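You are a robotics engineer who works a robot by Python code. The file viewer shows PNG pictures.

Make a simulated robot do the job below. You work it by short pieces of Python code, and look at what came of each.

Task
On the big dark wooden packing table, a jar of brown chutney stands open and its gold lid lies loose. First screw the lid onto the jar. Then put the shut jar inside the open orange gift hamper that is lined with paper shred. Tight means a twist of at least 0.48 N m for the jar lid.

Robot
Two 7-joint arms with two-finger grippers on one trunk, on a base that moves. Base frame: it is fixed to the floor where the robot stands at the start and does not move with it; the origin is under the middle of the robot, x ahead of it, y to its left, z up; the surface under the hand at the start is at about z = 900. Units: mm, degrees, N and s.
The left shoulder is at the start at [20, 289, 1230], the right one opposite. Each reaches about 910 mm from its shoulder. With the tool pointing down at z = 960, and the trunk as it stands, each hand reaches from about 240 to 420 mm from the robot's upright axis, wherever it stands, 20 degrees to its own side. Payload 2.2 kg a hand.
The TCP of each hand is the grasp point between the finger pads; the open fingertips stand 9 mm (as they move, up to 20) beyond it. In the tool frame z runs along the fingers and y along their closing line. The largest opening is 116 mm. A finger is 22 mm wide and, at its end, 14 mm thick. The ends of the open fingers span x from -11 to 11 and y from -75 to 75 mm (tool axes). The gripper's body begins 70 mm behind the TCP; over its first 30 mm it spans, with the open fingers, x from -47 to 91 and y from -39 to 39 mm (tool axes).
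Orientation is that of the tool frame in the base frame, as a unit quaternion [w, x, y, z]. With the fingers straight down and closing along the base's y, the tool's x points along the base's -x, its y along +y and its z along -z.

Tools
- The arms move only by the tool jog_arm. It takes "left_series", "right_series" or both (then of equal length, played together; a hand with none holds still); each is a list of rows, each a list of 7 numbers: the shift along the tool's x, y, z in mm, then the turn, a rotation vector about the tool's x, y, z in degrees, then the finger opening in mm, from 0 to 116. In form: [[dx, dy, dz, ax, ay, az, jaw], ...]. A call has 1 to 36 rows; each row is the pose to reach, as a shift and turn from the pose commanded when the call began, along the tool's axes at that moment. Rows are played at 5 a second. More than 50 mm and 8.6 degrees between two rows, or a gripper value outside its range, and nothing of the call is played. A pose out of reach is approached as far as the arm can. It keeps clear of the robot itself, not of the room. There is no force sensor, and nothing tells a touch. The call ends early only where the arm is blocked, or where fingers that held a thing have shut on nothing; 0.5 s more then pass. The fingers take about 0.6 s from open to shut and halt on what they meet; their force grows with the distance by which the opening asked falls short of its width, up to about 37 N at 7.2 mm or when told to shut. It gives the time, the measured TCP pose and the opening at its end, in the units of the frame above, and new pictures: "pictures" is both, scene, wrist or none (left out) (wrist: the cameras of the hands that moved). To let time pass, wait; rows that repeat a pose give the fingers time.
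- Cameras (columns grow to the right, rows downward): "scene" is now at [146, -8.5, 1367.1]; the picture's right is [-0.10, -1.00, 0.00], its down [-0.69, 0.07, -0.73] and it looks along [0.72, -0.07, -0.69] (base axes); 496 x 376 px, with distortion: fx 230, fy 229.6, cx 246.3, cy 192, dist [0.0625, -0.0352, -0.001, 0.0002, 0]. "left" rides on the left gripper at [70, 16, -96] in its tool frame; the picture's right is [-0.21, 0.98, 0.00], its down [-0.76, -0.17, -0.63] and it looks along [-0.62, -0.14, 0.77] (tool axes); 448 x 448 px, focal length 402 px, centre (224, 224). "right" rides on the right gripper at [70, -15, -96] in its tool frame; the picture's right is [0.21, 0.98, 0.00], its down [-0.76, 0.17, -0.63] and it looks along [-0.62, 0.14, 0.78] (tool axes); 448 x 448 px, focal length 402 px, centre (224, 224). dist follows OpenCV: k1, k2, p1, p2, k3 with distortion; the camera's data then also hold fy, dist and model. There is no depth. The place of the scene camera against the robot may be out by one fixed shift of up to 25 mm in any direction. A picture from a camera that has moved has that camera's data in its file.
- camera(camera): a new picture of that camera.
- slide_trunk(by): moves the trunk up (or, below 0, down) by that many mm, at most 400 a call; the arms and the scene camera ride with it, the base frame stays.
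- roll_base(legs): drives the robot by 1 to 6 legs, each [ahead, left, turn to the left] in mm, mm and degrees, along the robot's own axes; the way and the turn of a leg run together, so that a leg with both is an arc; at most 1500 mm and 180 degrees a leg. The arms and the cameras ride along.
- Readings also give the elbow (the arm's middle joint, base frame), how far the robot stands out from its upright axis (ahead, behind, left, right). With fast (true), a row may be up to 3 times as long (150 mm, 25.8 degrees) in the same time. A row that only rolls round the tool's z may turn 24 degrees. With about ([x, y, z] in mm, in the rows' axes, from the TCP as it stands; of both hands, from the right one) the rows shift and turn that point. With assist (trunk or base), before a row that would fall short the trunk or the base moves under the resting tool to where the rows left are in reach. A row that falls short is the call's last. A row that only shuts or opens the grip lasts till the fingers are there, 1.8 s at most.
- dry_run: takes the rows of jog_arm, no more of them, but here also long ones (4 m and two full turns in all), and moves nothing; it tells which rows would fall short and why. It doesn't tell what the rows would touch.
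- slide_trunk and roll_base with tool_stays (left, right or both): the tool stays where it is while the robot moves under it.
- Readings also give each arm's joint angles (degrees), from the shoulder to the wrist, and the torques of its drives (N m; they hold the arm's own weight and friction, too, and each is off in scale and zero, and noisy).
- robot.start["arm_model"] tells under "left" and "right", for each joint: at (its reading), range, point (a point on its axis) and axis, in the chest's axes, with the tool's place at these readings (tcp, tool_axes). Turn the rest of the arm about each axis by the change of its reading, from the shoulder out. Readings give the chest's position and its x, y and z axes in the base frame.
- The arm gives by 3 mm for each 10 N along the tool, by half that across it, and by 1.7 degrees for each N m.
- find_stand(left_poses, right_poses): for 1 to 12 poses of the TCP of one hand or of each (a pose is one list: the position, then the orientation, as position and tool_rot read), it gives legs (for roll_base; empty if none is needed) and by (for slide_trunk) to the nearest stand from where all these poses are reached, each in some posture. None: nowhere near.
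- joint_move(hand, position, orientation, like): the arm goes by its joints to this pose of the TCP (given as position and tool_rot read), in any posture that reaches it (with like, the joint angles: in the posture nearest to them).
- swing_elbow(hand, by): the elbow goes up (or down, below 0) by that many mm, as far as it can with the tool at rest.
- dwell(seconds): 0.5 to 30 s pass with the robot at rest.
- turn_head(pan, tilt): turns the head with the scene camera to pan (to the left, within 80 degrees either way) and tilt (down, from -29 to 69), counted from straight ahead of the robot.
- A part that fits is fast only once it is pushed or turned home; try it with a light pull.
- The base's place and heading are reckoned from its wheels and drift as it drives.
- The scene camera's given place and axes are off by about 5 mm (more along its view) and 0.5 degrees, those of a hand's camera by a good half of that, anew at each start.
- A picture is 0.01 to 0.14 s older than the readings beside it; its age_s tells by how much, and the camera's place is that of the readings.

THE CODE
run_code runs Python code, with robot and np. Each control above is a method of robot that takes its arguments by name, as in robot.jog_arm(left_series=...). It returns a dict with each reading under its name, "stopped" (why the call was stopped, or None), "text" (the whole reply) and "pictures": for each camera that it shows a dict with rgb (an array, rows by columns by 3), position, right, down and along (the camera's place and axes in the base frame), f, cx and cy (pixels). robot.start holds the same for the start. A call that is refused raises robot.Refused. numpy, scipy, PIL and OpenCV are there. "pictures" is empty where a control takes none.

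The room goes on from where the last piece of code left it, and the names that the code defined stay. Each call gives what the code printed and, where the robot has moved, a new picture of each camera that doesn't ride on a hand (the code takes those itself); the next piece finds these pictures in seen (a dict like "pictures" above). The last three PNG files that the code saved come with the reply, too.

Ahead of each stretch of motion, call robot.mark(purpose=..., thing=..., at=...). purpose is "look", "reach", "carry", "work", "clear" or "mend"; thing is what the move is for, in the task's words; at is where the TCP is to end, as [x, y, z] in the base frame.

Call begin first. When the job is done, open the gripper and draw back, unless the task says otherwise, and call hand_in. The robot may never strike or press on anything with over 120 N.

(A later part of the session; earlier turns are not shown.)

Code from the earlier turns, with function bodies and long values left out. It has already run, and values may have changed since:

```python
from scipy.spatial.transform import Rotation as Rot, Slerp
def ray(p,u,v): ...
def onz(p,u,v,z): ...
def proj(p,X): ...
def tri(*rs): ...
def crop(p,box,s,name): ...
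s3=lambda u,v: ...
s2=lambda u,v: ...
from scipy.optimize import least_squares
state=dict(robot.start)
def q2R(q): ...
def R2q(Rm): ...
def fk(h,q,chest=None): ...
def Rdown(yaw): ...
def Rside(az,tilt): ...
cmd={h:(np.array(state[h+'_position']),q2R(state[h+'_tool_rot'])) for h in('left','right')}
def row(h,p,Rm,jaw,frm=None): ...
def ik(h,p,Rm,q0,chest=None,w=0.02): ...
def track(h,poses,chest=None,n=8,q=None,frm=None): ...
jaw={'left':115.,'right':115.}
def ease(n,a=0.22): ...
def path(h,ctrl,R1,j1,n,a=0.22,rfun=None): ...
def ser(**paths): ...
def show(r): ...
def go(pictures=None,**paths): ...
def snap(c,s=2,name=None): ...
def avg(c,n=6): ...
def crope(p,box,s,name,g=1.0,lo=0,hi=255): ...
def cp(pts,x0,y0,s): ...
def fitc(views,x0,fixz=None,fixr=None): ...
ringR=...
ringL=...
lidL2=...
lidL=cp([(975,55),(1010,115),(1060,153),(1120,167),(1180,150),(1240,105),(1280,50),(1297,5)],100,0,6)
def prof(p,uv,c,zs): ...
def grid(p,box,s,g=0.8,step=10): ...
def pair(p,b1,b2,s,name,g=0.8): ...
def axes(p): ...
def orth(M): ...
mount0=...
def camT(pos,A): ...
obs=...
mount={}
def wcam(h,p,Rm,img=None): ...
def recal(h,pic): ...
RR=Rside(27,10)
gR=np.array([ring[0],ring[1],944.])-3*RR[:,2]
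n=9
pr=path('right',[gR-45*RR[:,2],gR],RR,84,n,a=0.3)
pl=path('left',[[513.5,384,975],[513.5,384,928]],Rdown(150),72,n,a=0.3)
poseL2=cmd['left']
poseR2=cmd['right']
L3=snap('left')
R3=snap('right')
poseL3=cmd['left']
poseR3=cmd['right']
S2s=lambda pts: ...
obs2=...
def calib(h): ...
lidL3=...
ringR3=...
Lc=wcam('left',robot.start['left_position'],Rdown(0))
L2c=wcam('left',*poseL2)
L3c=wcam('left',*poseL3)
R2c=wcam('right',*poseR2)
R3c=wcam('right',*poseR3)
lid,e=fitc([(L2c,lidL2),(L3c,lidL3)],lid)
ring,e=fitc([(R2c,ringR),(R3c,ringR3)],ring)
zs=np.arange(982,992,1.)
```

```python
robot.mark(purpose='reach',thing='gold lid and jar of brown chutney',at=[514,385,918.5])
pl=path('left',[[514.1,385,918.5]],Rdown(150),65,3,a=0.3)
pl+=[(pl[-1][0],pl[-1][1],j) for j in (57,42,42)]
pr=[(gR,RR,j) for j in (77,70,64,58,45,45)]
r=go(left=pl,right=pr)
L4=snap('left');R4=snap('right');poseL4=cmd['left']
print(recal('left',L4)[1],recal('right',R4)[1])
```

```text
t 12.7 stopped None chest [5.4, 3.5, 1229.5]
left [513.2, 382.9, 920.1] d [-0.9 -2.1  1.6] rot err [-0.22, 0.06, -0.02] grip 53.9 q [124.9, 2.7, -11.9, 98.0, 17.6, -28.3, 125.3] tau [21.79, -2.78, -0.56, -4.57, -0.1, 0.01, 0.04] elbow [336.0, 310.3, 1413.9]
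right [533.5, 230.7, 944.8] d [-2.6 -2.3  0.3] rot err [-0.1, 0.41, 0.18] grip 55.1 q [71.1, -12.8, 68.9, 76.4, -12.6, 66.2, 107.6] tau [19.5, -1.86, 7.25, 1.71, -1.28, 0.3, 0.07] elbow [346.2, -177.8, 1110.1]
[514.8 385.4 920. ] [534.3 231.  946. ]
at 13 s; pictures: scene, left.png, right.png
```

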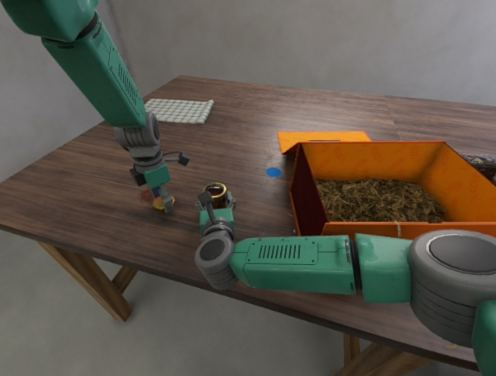

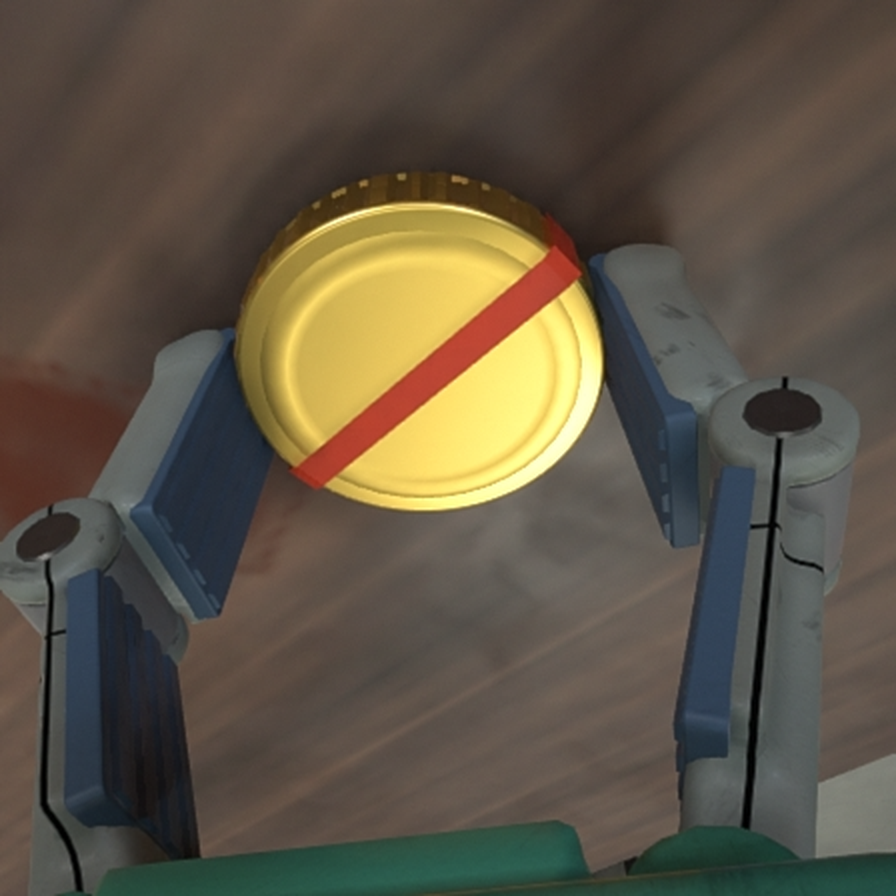

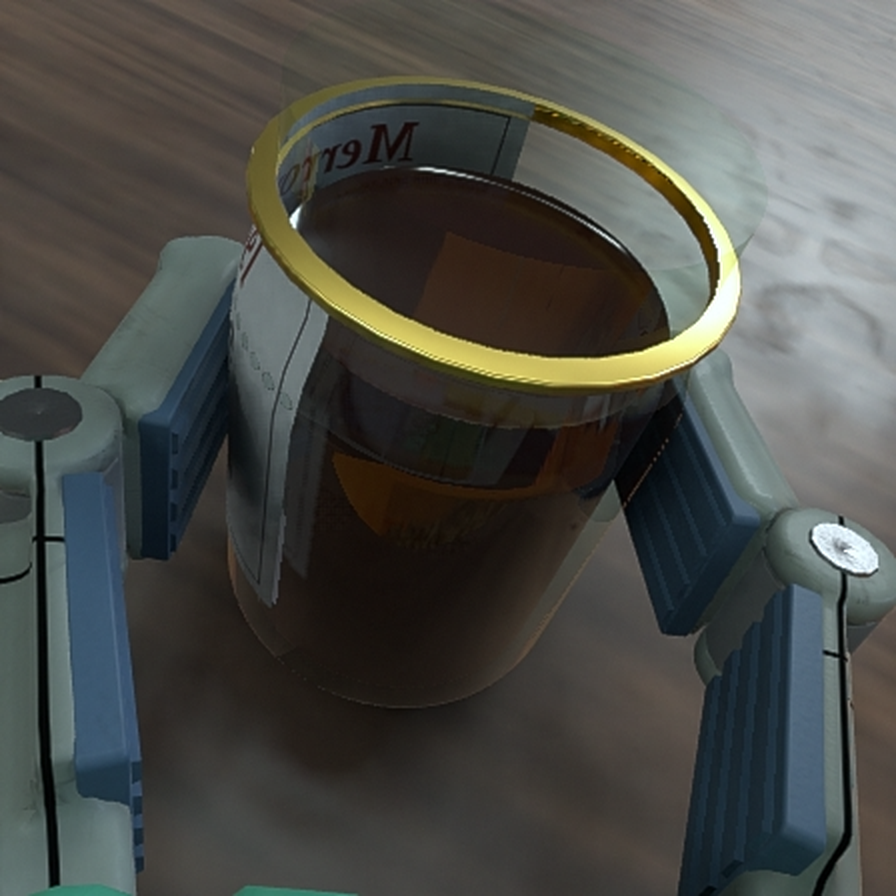

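```python
lidL4=S2s([(237,355),(252,295),(298,241),(350,212),(420,201),(490,213),(540,243),(590,298),(605,360),(592,420),(548,470),(490,501),(425,511),(360,502),(272,448),(246,402)])
L4c=wcam('left',*poseL4)
lid4,e=fitc([(L4c,lidL4)],lid,fixr=28.6); lid_in_tool=poseL4[1].T@(lid4[:3]-poseL4[0]); print(lid4,e,lid_in_tool)
o,d=ray(camT(*mount['left']),*s2(858,425)); print('knuckle',o+d*(11-o[0])/d[0])
hover=[537.5,234.5,1016]
pl=path('left',[[514,385,1030],[520,345,1060],[537.5,234.5,1065],hover],Rdown(150),42,14,a=0.3)
print(np.array([w[0] for w in pl]))
t=robot.dry_run(**ser(left=pl))['text'];print(t)
assert 'every row' in t
robot.mark(purpose='carry',thing='gold lid',at=hover)
r=go(left=pl)
S5=snap('scene',3);L5=snap('left');R5=snap('right');poseL5=cmd['left']
print(recal('left',L5)[1],recal('right',R5)[1])
```

```text
[513.8 385.5 910.1  28.6] 0.16 [-0.6 -0.3  8.4]
knuckle [ 11.   48.4 -32. ]
[[ 514.1  385.   921.6]
 [ 514.1  384.8  930.9]
 [ 514.2  383.9  946.4]
 [ 514.7  380.9  967.9]
 [ 515.8  373.6  992.7]
 [ 517.8  360.7 1015.1]
 [ 520.7  341.8 1032.6]
 [ 524.3  318.5 1043.7]
 [ 528.2  293.3 1048.4]
 [ 532.2  267.8 1046.8]
 [ 535.4  247.9 1039. ]
 [ 537.   237.4 1027.9]
 [ 537.5  234.7 1019.1]
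 [ 537.5  234.5 1016. ]]
every row is in reach
t 16.0 stopped None chest [6.4, 2.3, 1229.0]
left [536.8, 234.2, 1018.1] d [-0.7 -0.3  2.1] rot err [-0.33, 0.09, -0.02] grip 53.9 q [135.7, -15.0, -5.8, 96.1, 22.7, -41.7, 138.9] tau [21.33, 2.75, -2.13, -5.64, 0.0, 0.07, 0.0] elbow [287.2, 196.4, 1460.0]
right [534.7, 229.6, 945.4] d [-1.4 -3.4  0.9] rot err [-0.08, 0.25, 0.02] grip 55.1 q [71.1, -12.9, 68.9, 76.2, -12.5, 66.2, 107.5] tau [19.2, -2.8, 7.38, 2.84, -1.29, 0.14, 0.01] elbow [347.0, -178.3, 1105.6]
[ 538.2  235.7 1017.7] [534.8 230.7 945.9]
at 16 s; pictures: scene, scene.png, left.png, right.png
```

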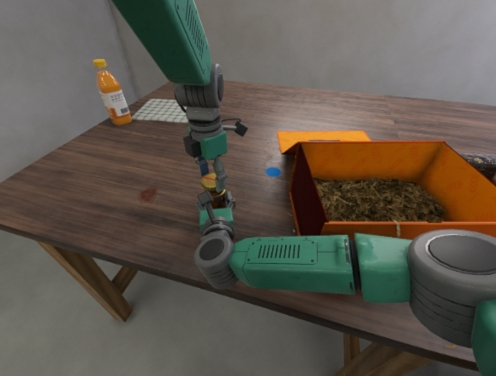

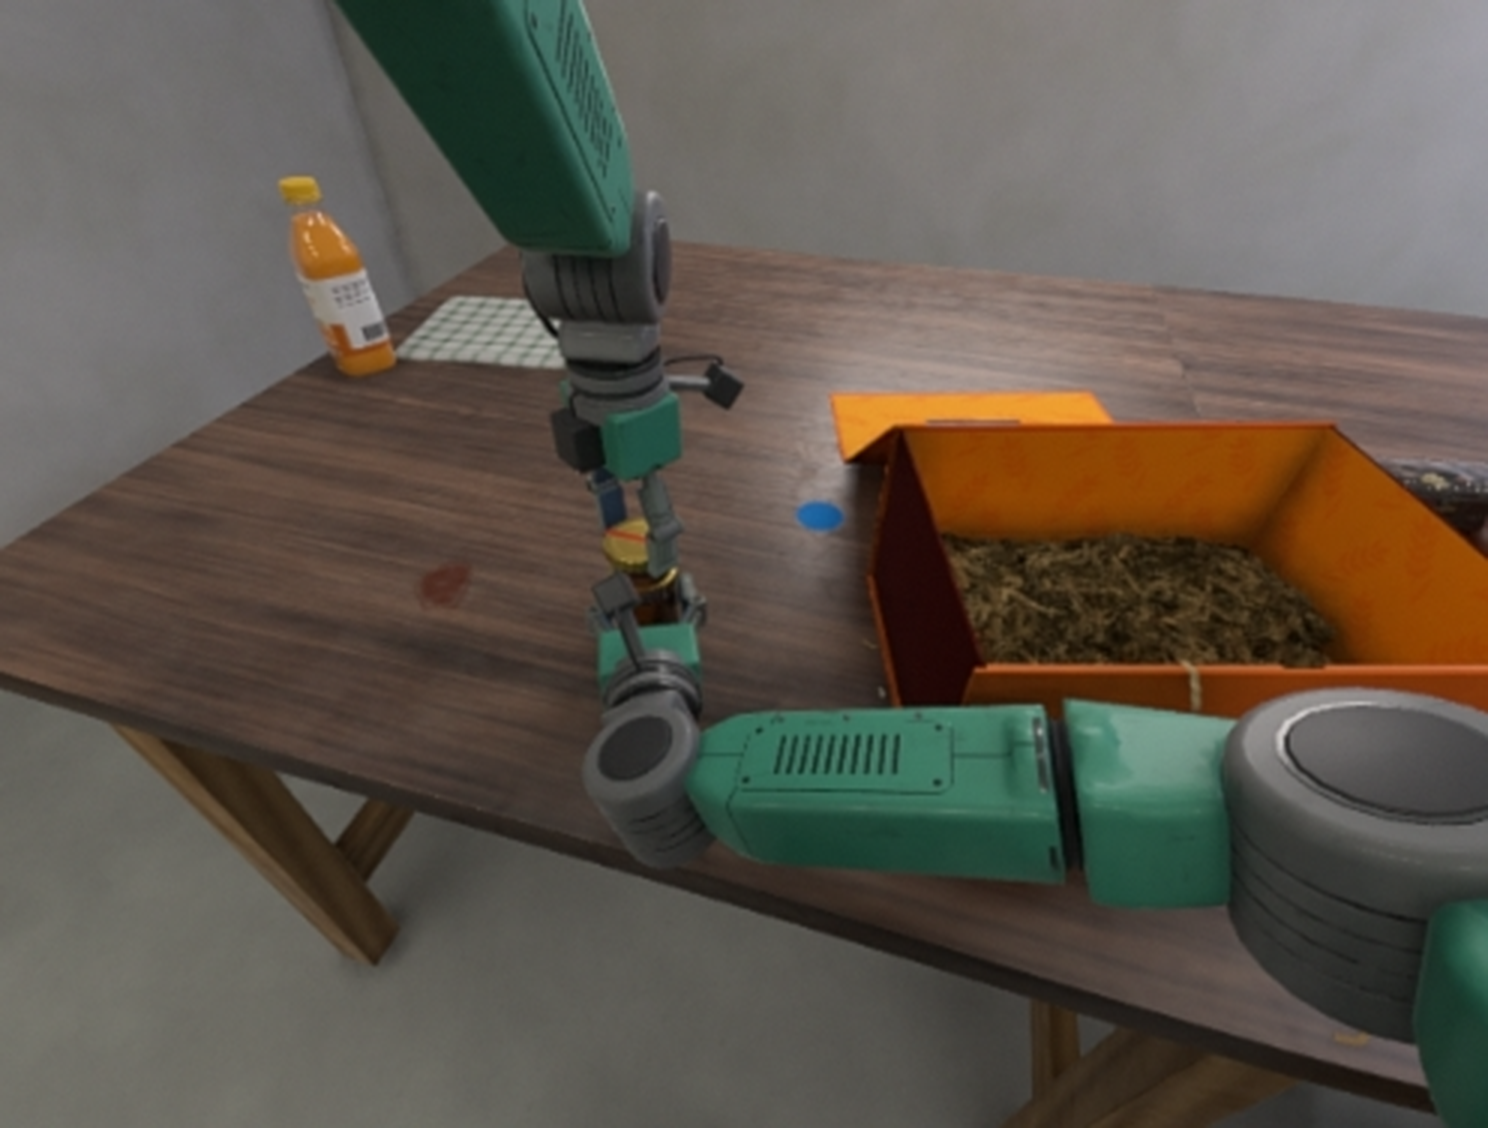

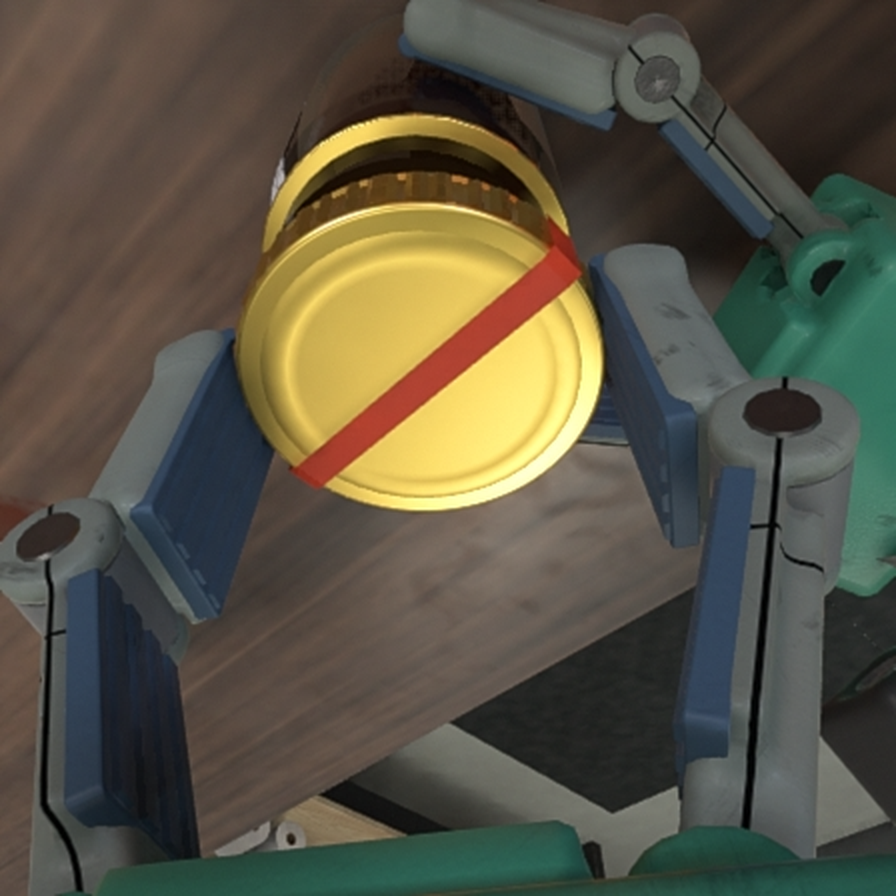

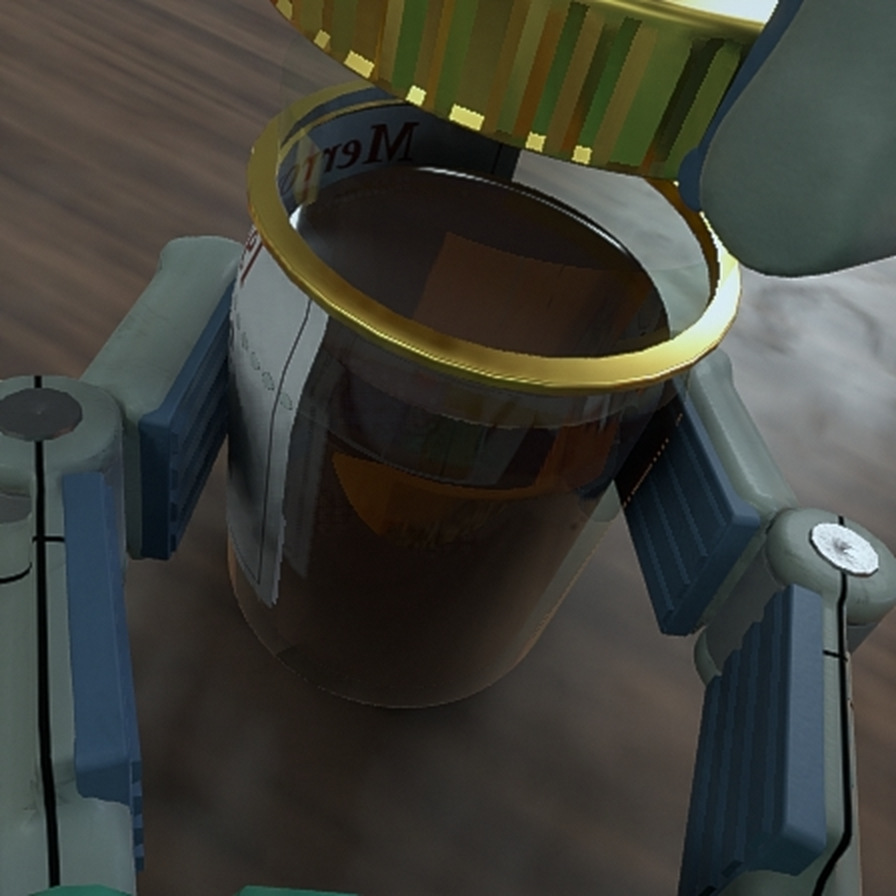

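```python
def refine(pic,pts,c,feat,rng=3.0):
    from scipy.ndimage import map_coordinates, gaussian_filter1d
    F=feat(pic['rgb'].astype(float)); out=[]
    pts=np.array(pts); 
    for i,q in enumerate(pts):
        t=pts[min(i+1,len(pts)-1)]-pts[max(i-1,0)]; nrm=np.array([t[1],-t[0]])/np.linalg.norm(t)
        if nrm@(q-c)<0:nrm=-nrm
        s=np.arange(-rng,rng+.01,.1); v=map_coordinates(F,[(q[1]+s*nrm[1]),(q[0]+s*nrm[0])],order=1,mode='nearest')
        g=-np.gradient(gaussian_filter1d(v,5)); out.append(q+s[np.argmax(g)]*nrm)
    return out
yel=lambda a:(a[...,0]+a[...,1])/2-0.6*a[...,2]
ringL5=refine(L5,S2s([(264,240),(272,205),(296,165),(340,130),(380,116),(415,113),(460,120),(510,146),(545,183),(565,222)]),s2(415,250),yel,2)
ringR5=refine(R5,S2s([(247,180),(250,205),(268,245),(323,305),(402,355),(482,381),(582,392),(672,375),(724,339),(742,288)]),s2(490,230),yel,1.5)+S2s([(259,133),(300,98),(335,84)])
lidR5=S2s([(272,3),(300,32),(345,66),(410,101),(450,120),(527,149),(580,164),(640,177),(676,181)])
L5c=wcam('left',*poseL5);R5c=wcam('right',*cmd['right'])
lid5=fitc([(L5c,lidL4)],[537,234,1007,28],fixr=28.6)[0];print('lid top by left',lid5)
print('ring by left',fitc([(L5c,ringL5)],ring,fixr=29.4))
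for z in (972,974,976,978):print(fitc([(L5c,ringL5)],ring,fixz=z))
print('ring by right',fitc([(R5c,ringR5)],ring,fixr=29.4))
print('lid bottom by right',fitc([(R5c,lidR5)],[537,234,997,28],fixr=28.6))
for z in (995,996,997,998,999,1000):print(fitc([(R5c,lidR5)],ring,fixz=z))
crope(R5,(115,0,395,210),5,'a.png',0.7);crope(L5,(110,0,310,160),6,'b.png',0.7)
```

```text
lid top by left [ 537.2  235.  1007.6   28.6]
ring by left (array([ 565.3,  203.4, 1112. ,   29.4]), 0.0)
(array([538.3, 235.7, 972. ,  29.1]), 0.09)
(array([539. , 235. , 974. ,  28.7]), 0.09)
(array([539.7, 234.3, 976. ,  28.2]), 0.09)
(array([540.4, 233.6, 978. ,  27.8]), 0.09)
ring by right (array([535.9, 232.9, 976.5,  29.4]), 0.29)
lid bottom by right (array([ 531.8,  231.5, 1001.1,   28.6]), 0.06)
(array([549.3, 236.8, 995. ,  35.2]), 0.08)
(array([546.4, 236. , 996. ,  34.1]), 0.08)
(array([543.5, 235.1, 997. ,  33. ]), 0.07)
(array([540.6, 234.2, 998. ,  31.9]), 0.07)
(array([537.7, 233.3, 999. ,  30.8]), 0.07)
(array([ 534.8,  232.4, 1000. ,   29.7]), 0.07)
at 16 s; pictures: a.png, b.png
```

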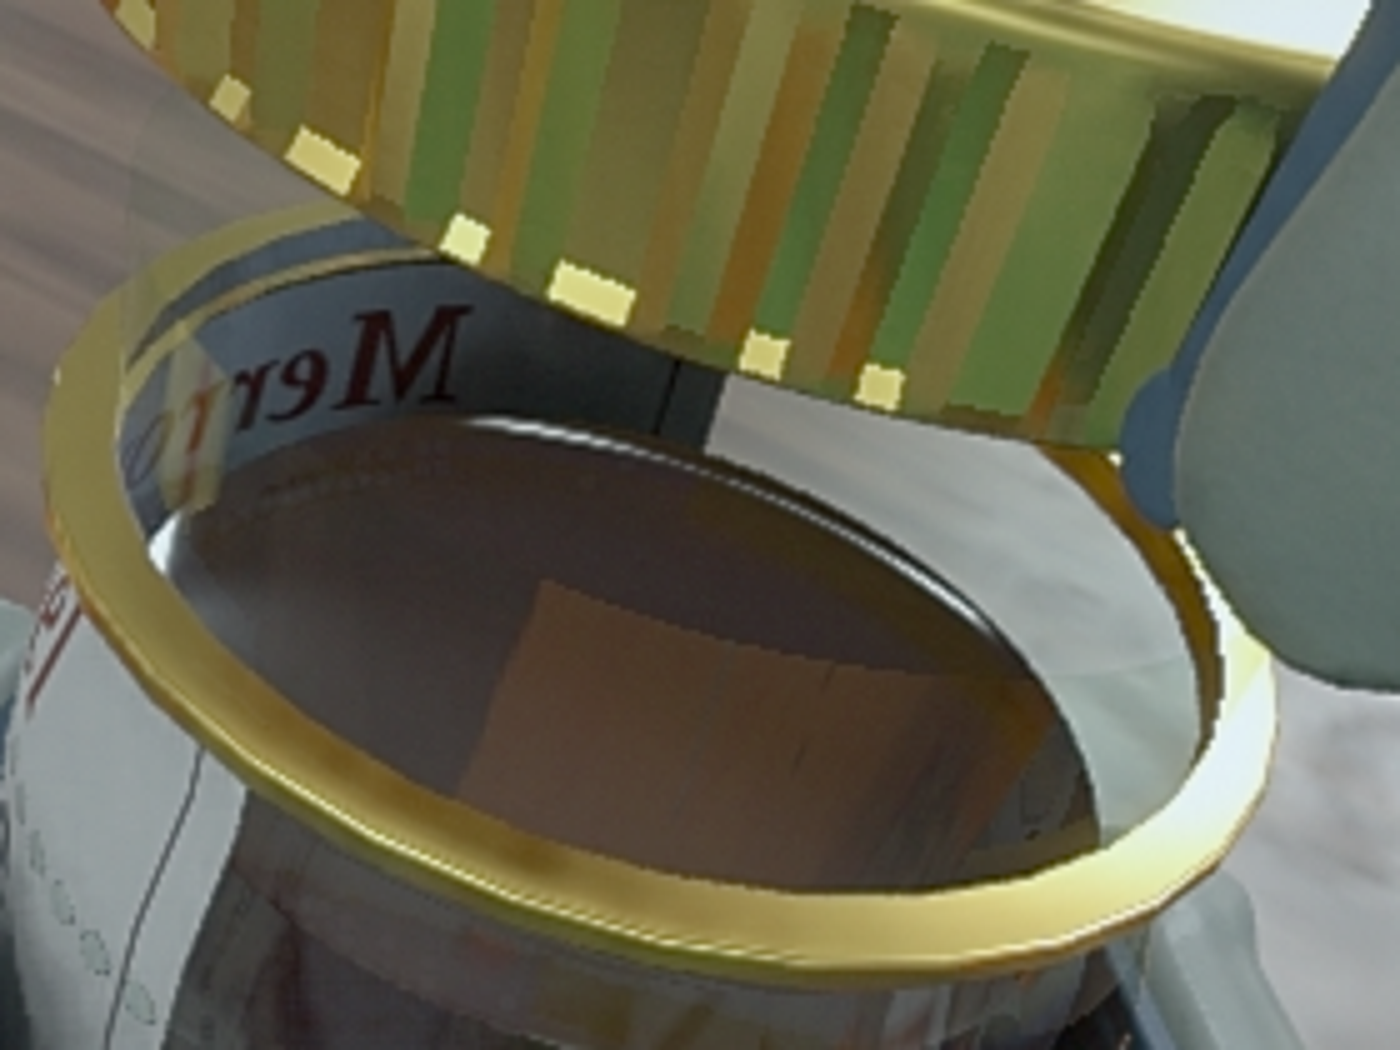

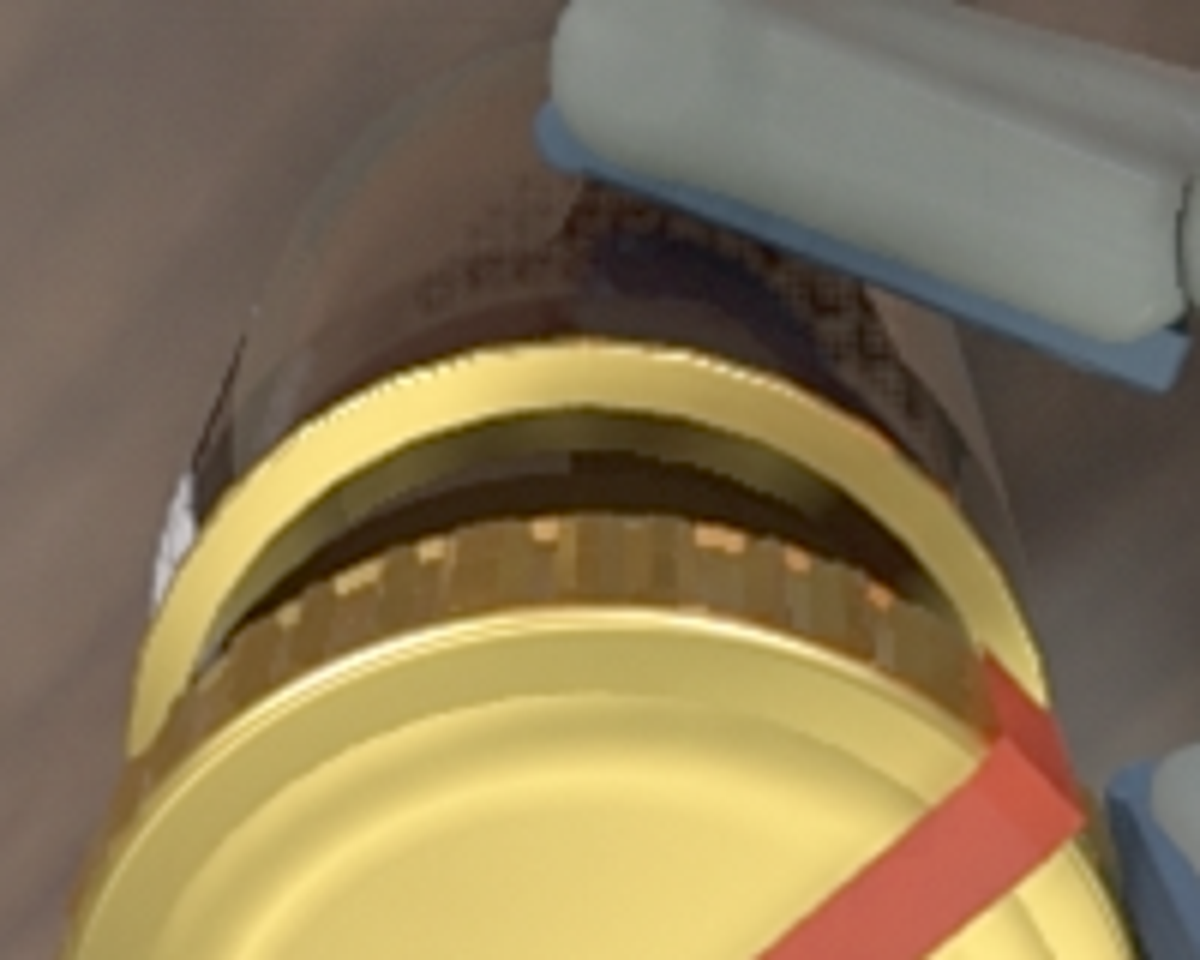

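```python
seat=np.array([538.9,235.0,993.5])
robot.mark(purpose='carry',thing='gold lid',at=seat.tolist())
pl=path('left',[[538.9,235,1012],[538.9,235,1005],seat],Rdown(150),42,6,a=0.35)
r=go(left=pl)
L6=snap('left');R6=snap('right');poseL6=cmd['left']
print(recal('left',L6)[1],recal('right',R6)[1])
```

```text
t 17.3 stopped None chest [6.5, 1.3, 1229.1]
left [538.1, 234.8, 1002.5] d [-0.8 -0.2  9. ] rot err [-0.11, 0.03, -0.02] grip 53.9 q [133.6, -14.9, -5.9, 95.7, 23.1, -39.8, 138.6] tau [15.17, 1.35, -0.82, -2.37, -0.04, -0.17, 0.04] elbow [297.5, 200.6, 1449.7]
right [534.6, 229.5, 945.4] d [-1.5 -3.5  0.9] rot err [-0.23, 0.21, 0.04] grip 55.1 q [71.1, -13.0, 68.9, 76.0, -12.4, 66.1, 107.4] tau [19.56, -3.07, 7.61, 2.74, -1.25, 0.06, 0.06] elbow [344.4, -177.4, 1108.2]
[ 539.9  236.7 1000.1] [533.6 230.5 946.3]
at 17 s; pictures: scene, left.png, right.png
```

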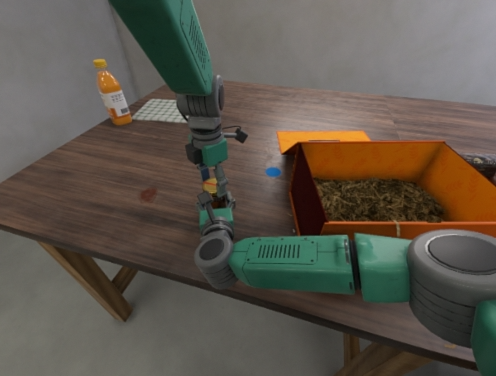

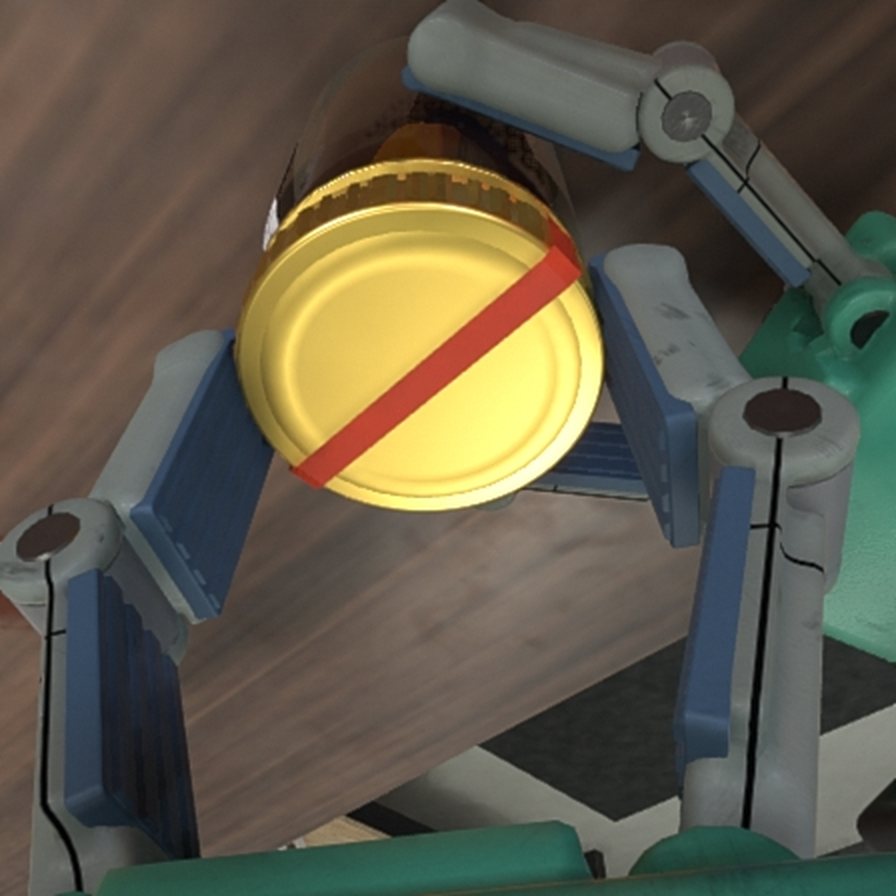

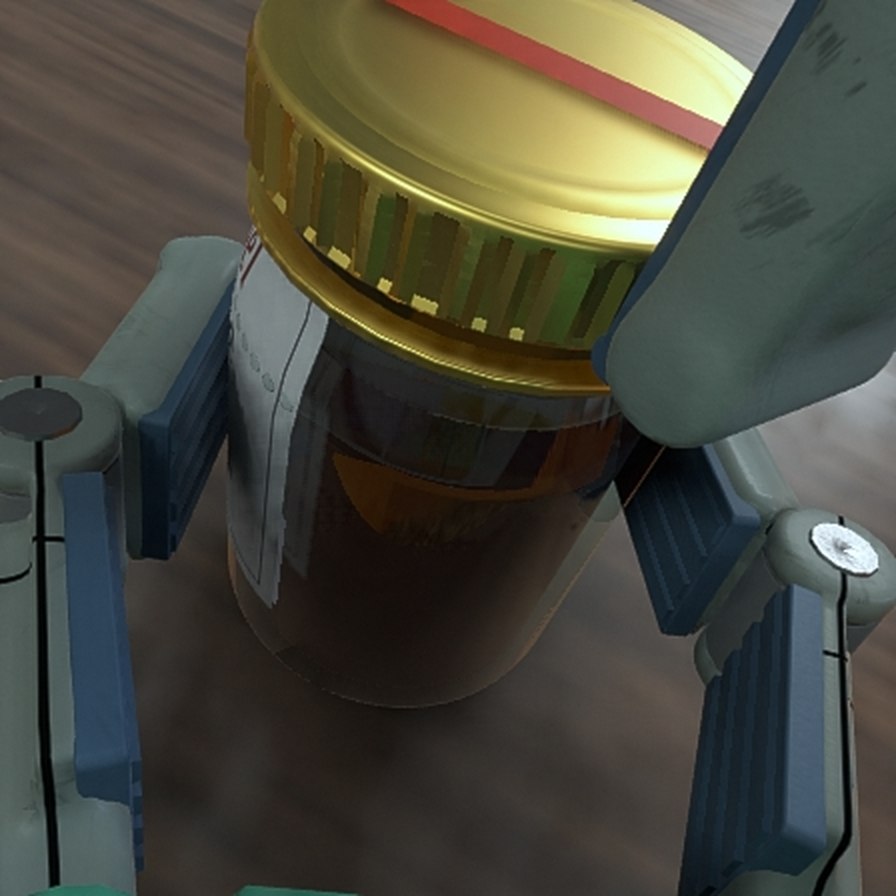

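```python
lidR6=S2s([(247,160),(273,205),(304,238),(345,268),(380,290),(412,307),(480,331),(518,340),(590,350)])
for z in (981,982,983,984):print(fitc([(R5c,lidR6)],ring,fixz=z))
yaw=150.
def turn(deg,n,a=0.2,dry=False):
    global yaw
    angs=deg*ease(n,a); rows=[[0,0,0,0,0,float(x),jaw['left']] for x in angs]
    t=robot.dry_run(left_series=rows)['text']; print(np.diff(np.r_[0,angs]).max(),t)
    if dry: return
    assert 'every row' in t
    r=robot.jog_arm(left_series=rows); state.update(r); yaw-=deg; cmd['left']=(cmd['left'][0],Rdown(yaw)); show(r)
    if r['stopped'] or 'short' in r['text']: print(r['text'])
    return r
robot.mark(purpose='work',thing='gold lid',at=seat.tolist())
r=turn(260,17)
S7=snap('scene',3);L7=snap('left');R7=snap('right')
print(recal('left',L7)[1],recal('right',R7)[1])
```

```text
(array([538.7, 233.5, 981. ,  31. ]), 0.07)
(array([536.9, 233. , 982. ,  30.3]), 0.07)
(array([535.1, 232.4, 983. ,  29.6]), 0.07)
(array([533.3, 231.9, 984. ,  29. ]), 0.07)
19.11764705882355 every row is in reach
t 21.2 stopped None chest [2.9, 2.6, 1229.8]
left [535.4, 222.2, 1001.4] d [ -3.5 -12.8   7.9] rot err [-1.15, 0.45, 0.62] grip 42.6 q [121.8, 24.0, 39.2, 95.5, -57.5, -55.0, -61.9] tau [17.99, 5.02, -5.68, -9.45, -4.86, -2.81, -0.53] elbow [322.8, 418.8, 1393.0]
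right [532.2, 241.1, 947.0] d [-3.9  8.1  2.5] rot err [-0.7, 0.19, 0.41] grip 54.1 q [71.2, -14.3, 69.1, 74.5, -11.7, 65.3, 106.6] tau [16.31, 10.69, 3.56, -0.62, 0.73, 4.3, 0.53] elbow [343.2, -170.2, 1109.8]
[ 534.   226.5 1001. ] [532.7 243.2 947.1]
at 21 s; pictures: scene, scene.png, left.png, right.png
```

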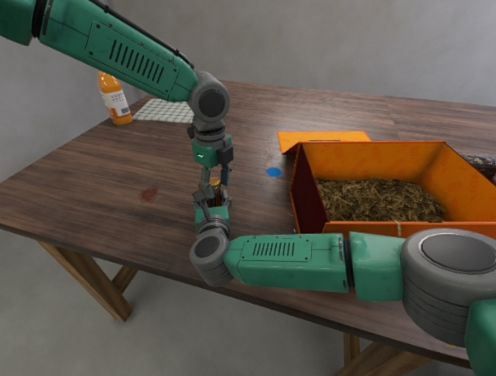

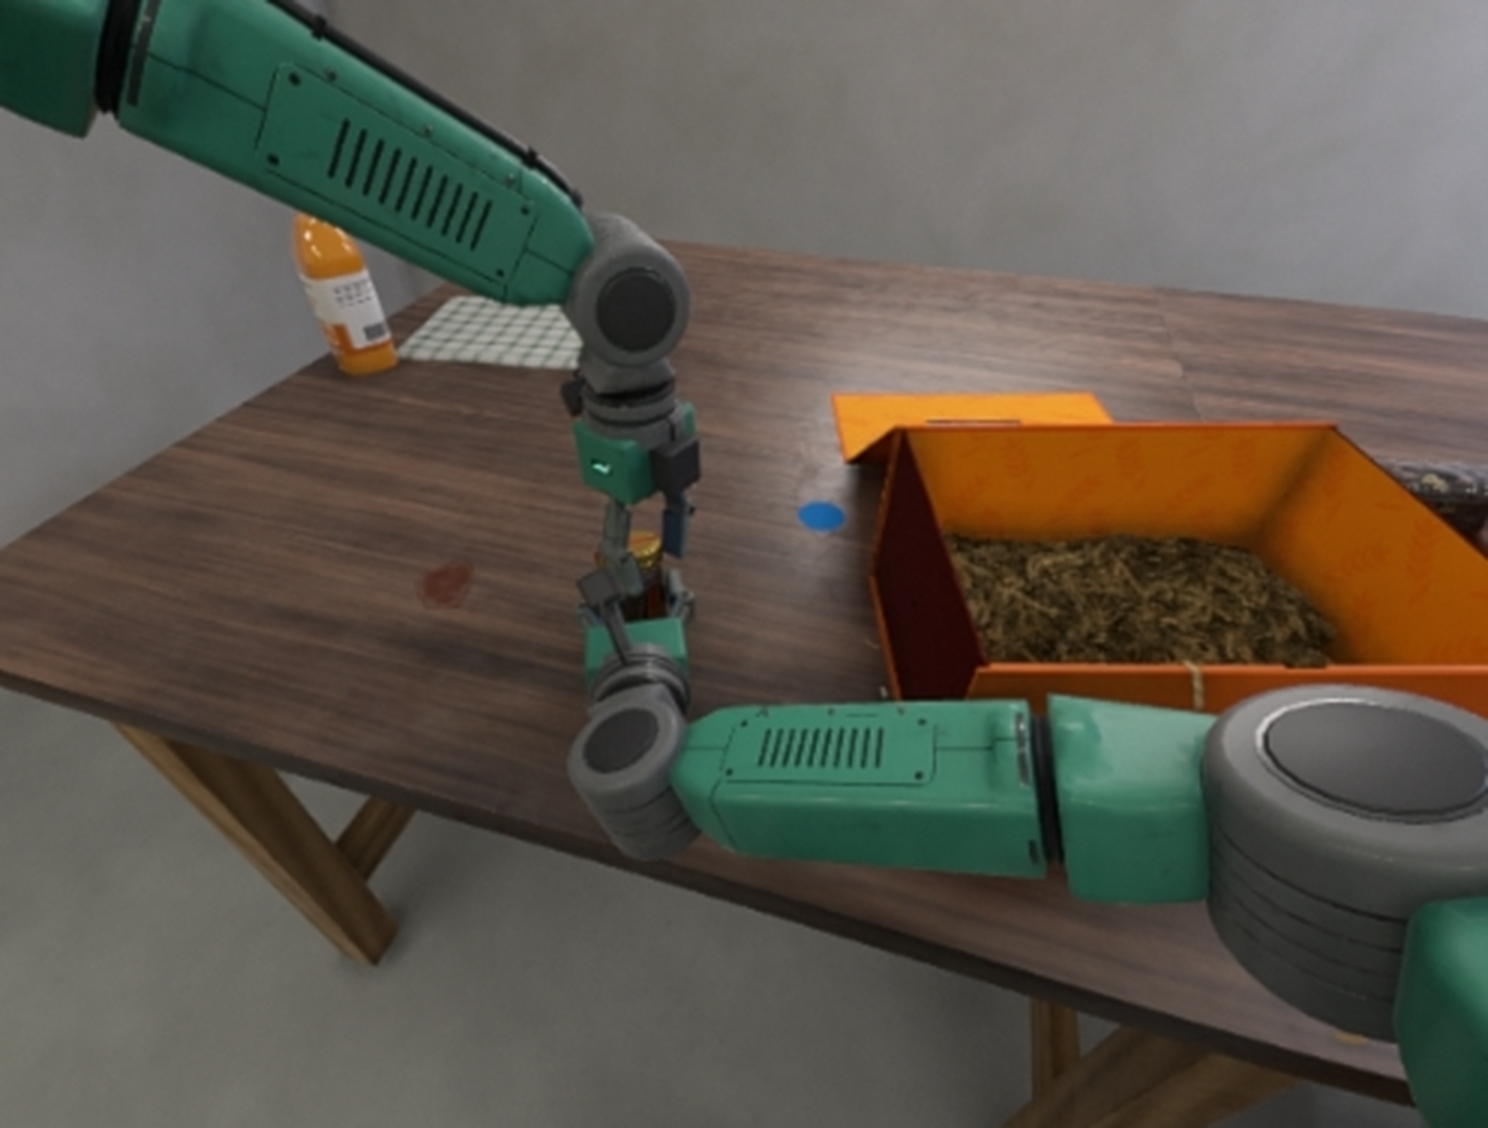

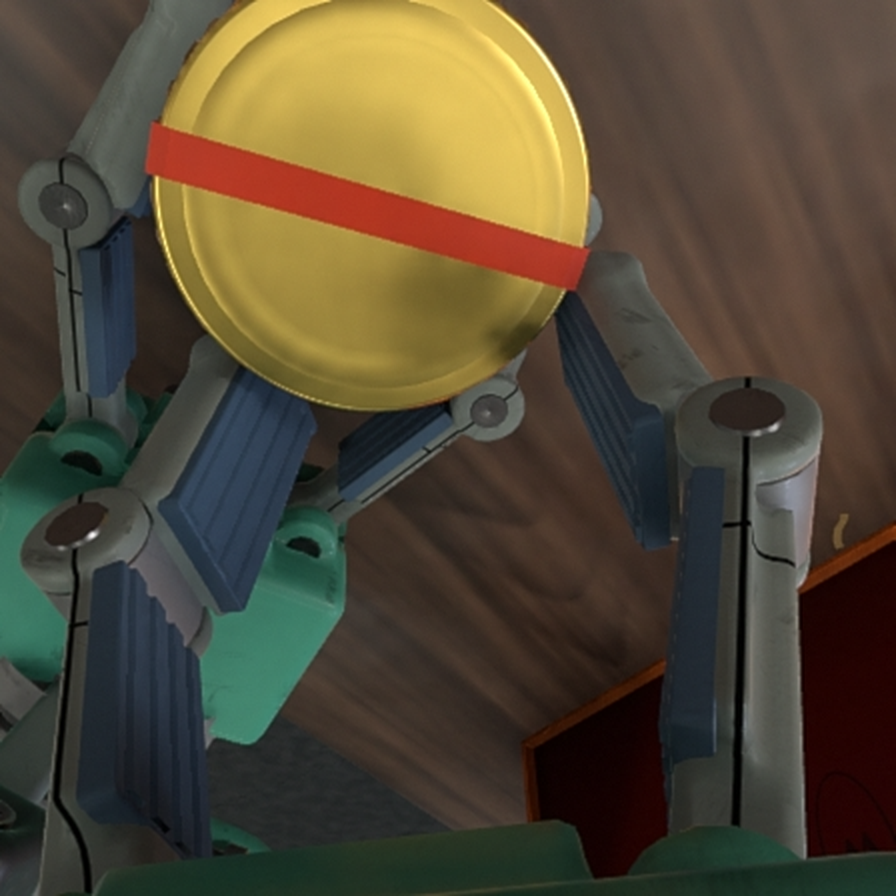

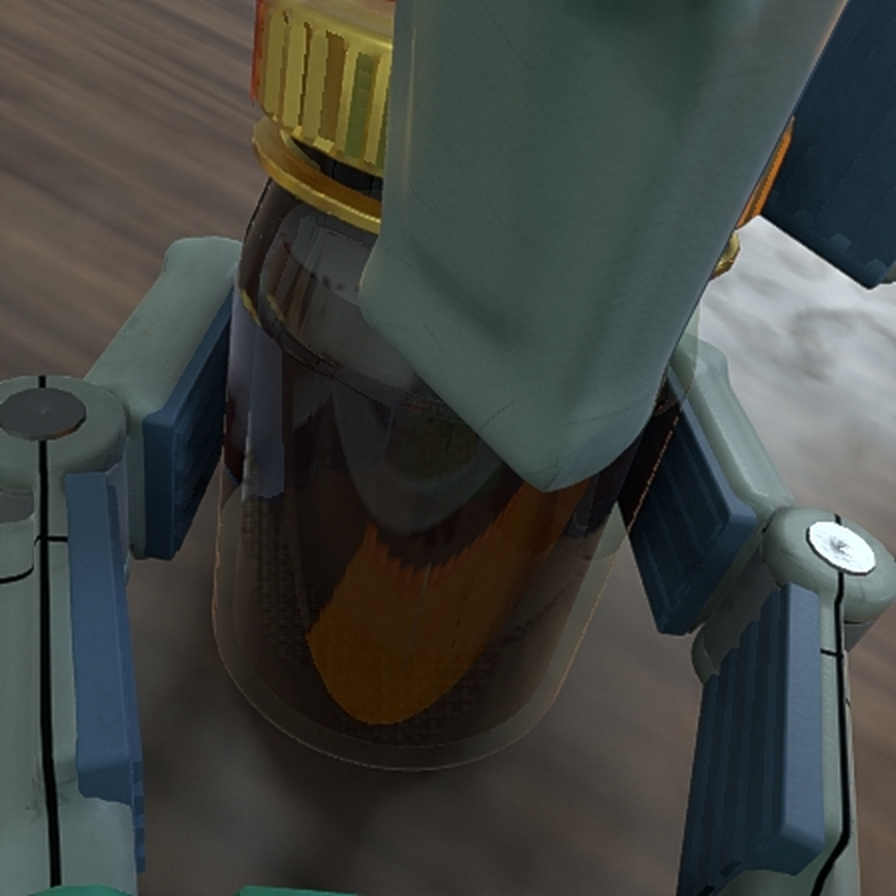

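```python
print(r['text'])
L7c=wcam('left',[535.2,224,1000],q2R(state['left_tool_rot']),L7)
R7c=wcam('right',np.array([532.4,242,947])+[2,2.5,-1],q2R(state['right_tool_rot']),R7)
def nrm(a,b): v=np.array([np.tan(np.radians(a)),np.tan(np.radians(b)),1]); return v/np.linalg.norm(v)
def cres(cam,pts,c,n_,r_):
    out=[]
    for u,v in pts:
        o,d=ray(cam,u,v); X=o+d*((c-o)@n_)/(d@n_); out.append(np.linalg.norm(X-c)-r_)
    return out
def sres(cam,pts,c,n_,r_):
    out=[]
    for u,v in pts:
        o,d=ray(cam,u,v); m=np.cross(d,n_); out.append(abs((c-o)@m)/np.linalg.norm(m)-r_)
    return out
lidL7=S2s([(235,3),(190,52),(160,120),(154,200),(170,275),(210,340),(265,385),(320,406),(370,411),(440,401),(500,372),(550,322),(589,230),(588,160),(570,90),(540,40),(500,3)])
for a0 in ([20,10],[-20,-10],[0,30],[30,0]):
    s=least_squares(lambda x:cres(L7c,lidL7,x[:3],nrm(*x[3:]),28.6),[545,245,992]+a0);print('lid',s.x,np.sqrt(np.mean(s.fun**2)))
base7=S2s([(214,630),(228,678),(265,720),(320,755),(400,770),(470,758),(520,732),(552,690)])
side7=S2s([(222,450),(217,540),(585,612),(640,480),(680,385)])
ring7=S2s([(252,140),(262,168),(300,197),(340,217),(378,233),(739,245),(732,268),(718,278)])
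s=least_squares(lambda x:cres(R7c,ring7,x[:3],nrm(*x[3:5]),29.4)+cres(R7c,base7,x[:3]-nrm(*x[3:5])*74,nrm(*x[3:5]),29.8)+sres(R7c,side7,x[:3],nrm(*x[3:5]),30.5),[545,245,976,10,5]);print('jar',s.x,np.sqrt(np.mean(s.fun**2)))
base4=S2s([(231,585),(247,630),(285,670),(340,698),(410,707),(470,694),(510,668)])
s=least_squares(lambda x:cres(R5c,ringR5,x[:3],nrm(*x[3:5]),29.4)+cres(R5c,base4,x[:3]-nrm(*x[3:5])*74,nrm(*x[3:5]),29.8)+sres(R5c,S2s([(227,480),(228,380),(587,562),(642,478)]),x[:3],nrm(*x[3:5]),30.5),[545,245,976,10,5]);print('jar before',s.x,np.sqrt(np.mean(s.fun**2)))
def wrench(h,q,dtau):
    p,Rm,pts=fk(h,q); J=[]
    for i in range(7):
        dq=np.array(q,float);dq[i]+=.01;p2,R2_,_=fk(h,dq)
        J.append(np.r_[(p2-p)/1000,Rot.from_matrix(R2_@Rm.T).as_rotvec()]/np.radians(.01))
    W=np.diag([1,1,1,1,5,5,15.])
    return np.linalg.lstsq(W@np.array(J),W@np.array(dtau),rcond=None)[0]
print('left exerts',np.round(wrench('left',state['left_joint angles'],np.array(state['left_joint torques'])-[18,-4,7,-5.5,0,0,0]),2).tolist())
print('right exerts',np.round(wrench('right',state['right_joint angles'],np.array(state['right_joint torques'])-[19.3,-2.6,7.4,2.8,-1.27,.12,0.02]),2).tolist())
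crope(R7,(100,0,400,220),5,'a.png',0.6);crope(S7,(180,150,250,225),16,'b.png',0.7);crope(R6,(100,0,400,220),5,'c.png',0.6)
```

```text
t: 21.2
left_position: [535.4, 222.2, 1001.4]
left_tool_rot: [0.006, 0.816, 0.578, -0.009]
left_grip_width: 42.6
left_joint angles: [121.8, 24.0, 39.2, 95.5, -57.5, -55.0, -61.9]
left_joint torques: [17.99, 5.02, -5.68, -9.45, -4.86, -2.81, -0.53]
left_elbow: [322.8, 418.8, 1393.0]
right_position: [532.2, 241.1, 947.0]
right_tool_rot: [-0.148, 0.746, 0.185, 0.622]
right_grip_width: 54.1
right_joint angles: [71.2, -14.3, 69.1, 74.5, -11.7, 65.3, 106.6]
right_joint torques: [16.31, 10.69, 3.56, -0.62, 0.73, 4.3, 0.53]
right_elbow: [343.2, -170.2, 1109.8]
left joints allow a turn about the tool's z of: [110.0, -280.0]
trunk travel left (down, up): [-374.0, 116.0]
robot x, y, heading: [-2.4, 2.2, 0.0]
stands out: [597.0, 279.0, 504.0, 355.0]
chest position: [2.9, 2.6, 1229.8]
chest axes: [[1.0, 0.0001, -0.003], [-0.0001, 1.0, -0.0031], [0.003, 0.0031, 1.0]]
head pan, tilt: [18.0, 41.9]
lid [545.7 250.3 994.2  14.8   7.4] 0.1604291193306476
lid [545.7 250.3 994.2  14.8   7.4] 0.16042911933123635
lid [545.8 252.8 993.3  17.7  28.9] 0.15295657334065896
lid [545.7 250.3 994.2  14.8   7.4] 0.16042911933101694
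jar [539.2 248.1 977.2  14.3   8.6] 0.578113330031994
jar before [535.8 232.8 976.4   0.6  -0.4] 0.2841277160186152
left exerts [-1.01, 30.27, -4.62, -0.46, -2.42, -0.48]
right exerts [-5.53, -27.03, -3.69, 0.77, -0.45, -0.21]
at 21 s; pictures: a.png, b.png, c.png
```

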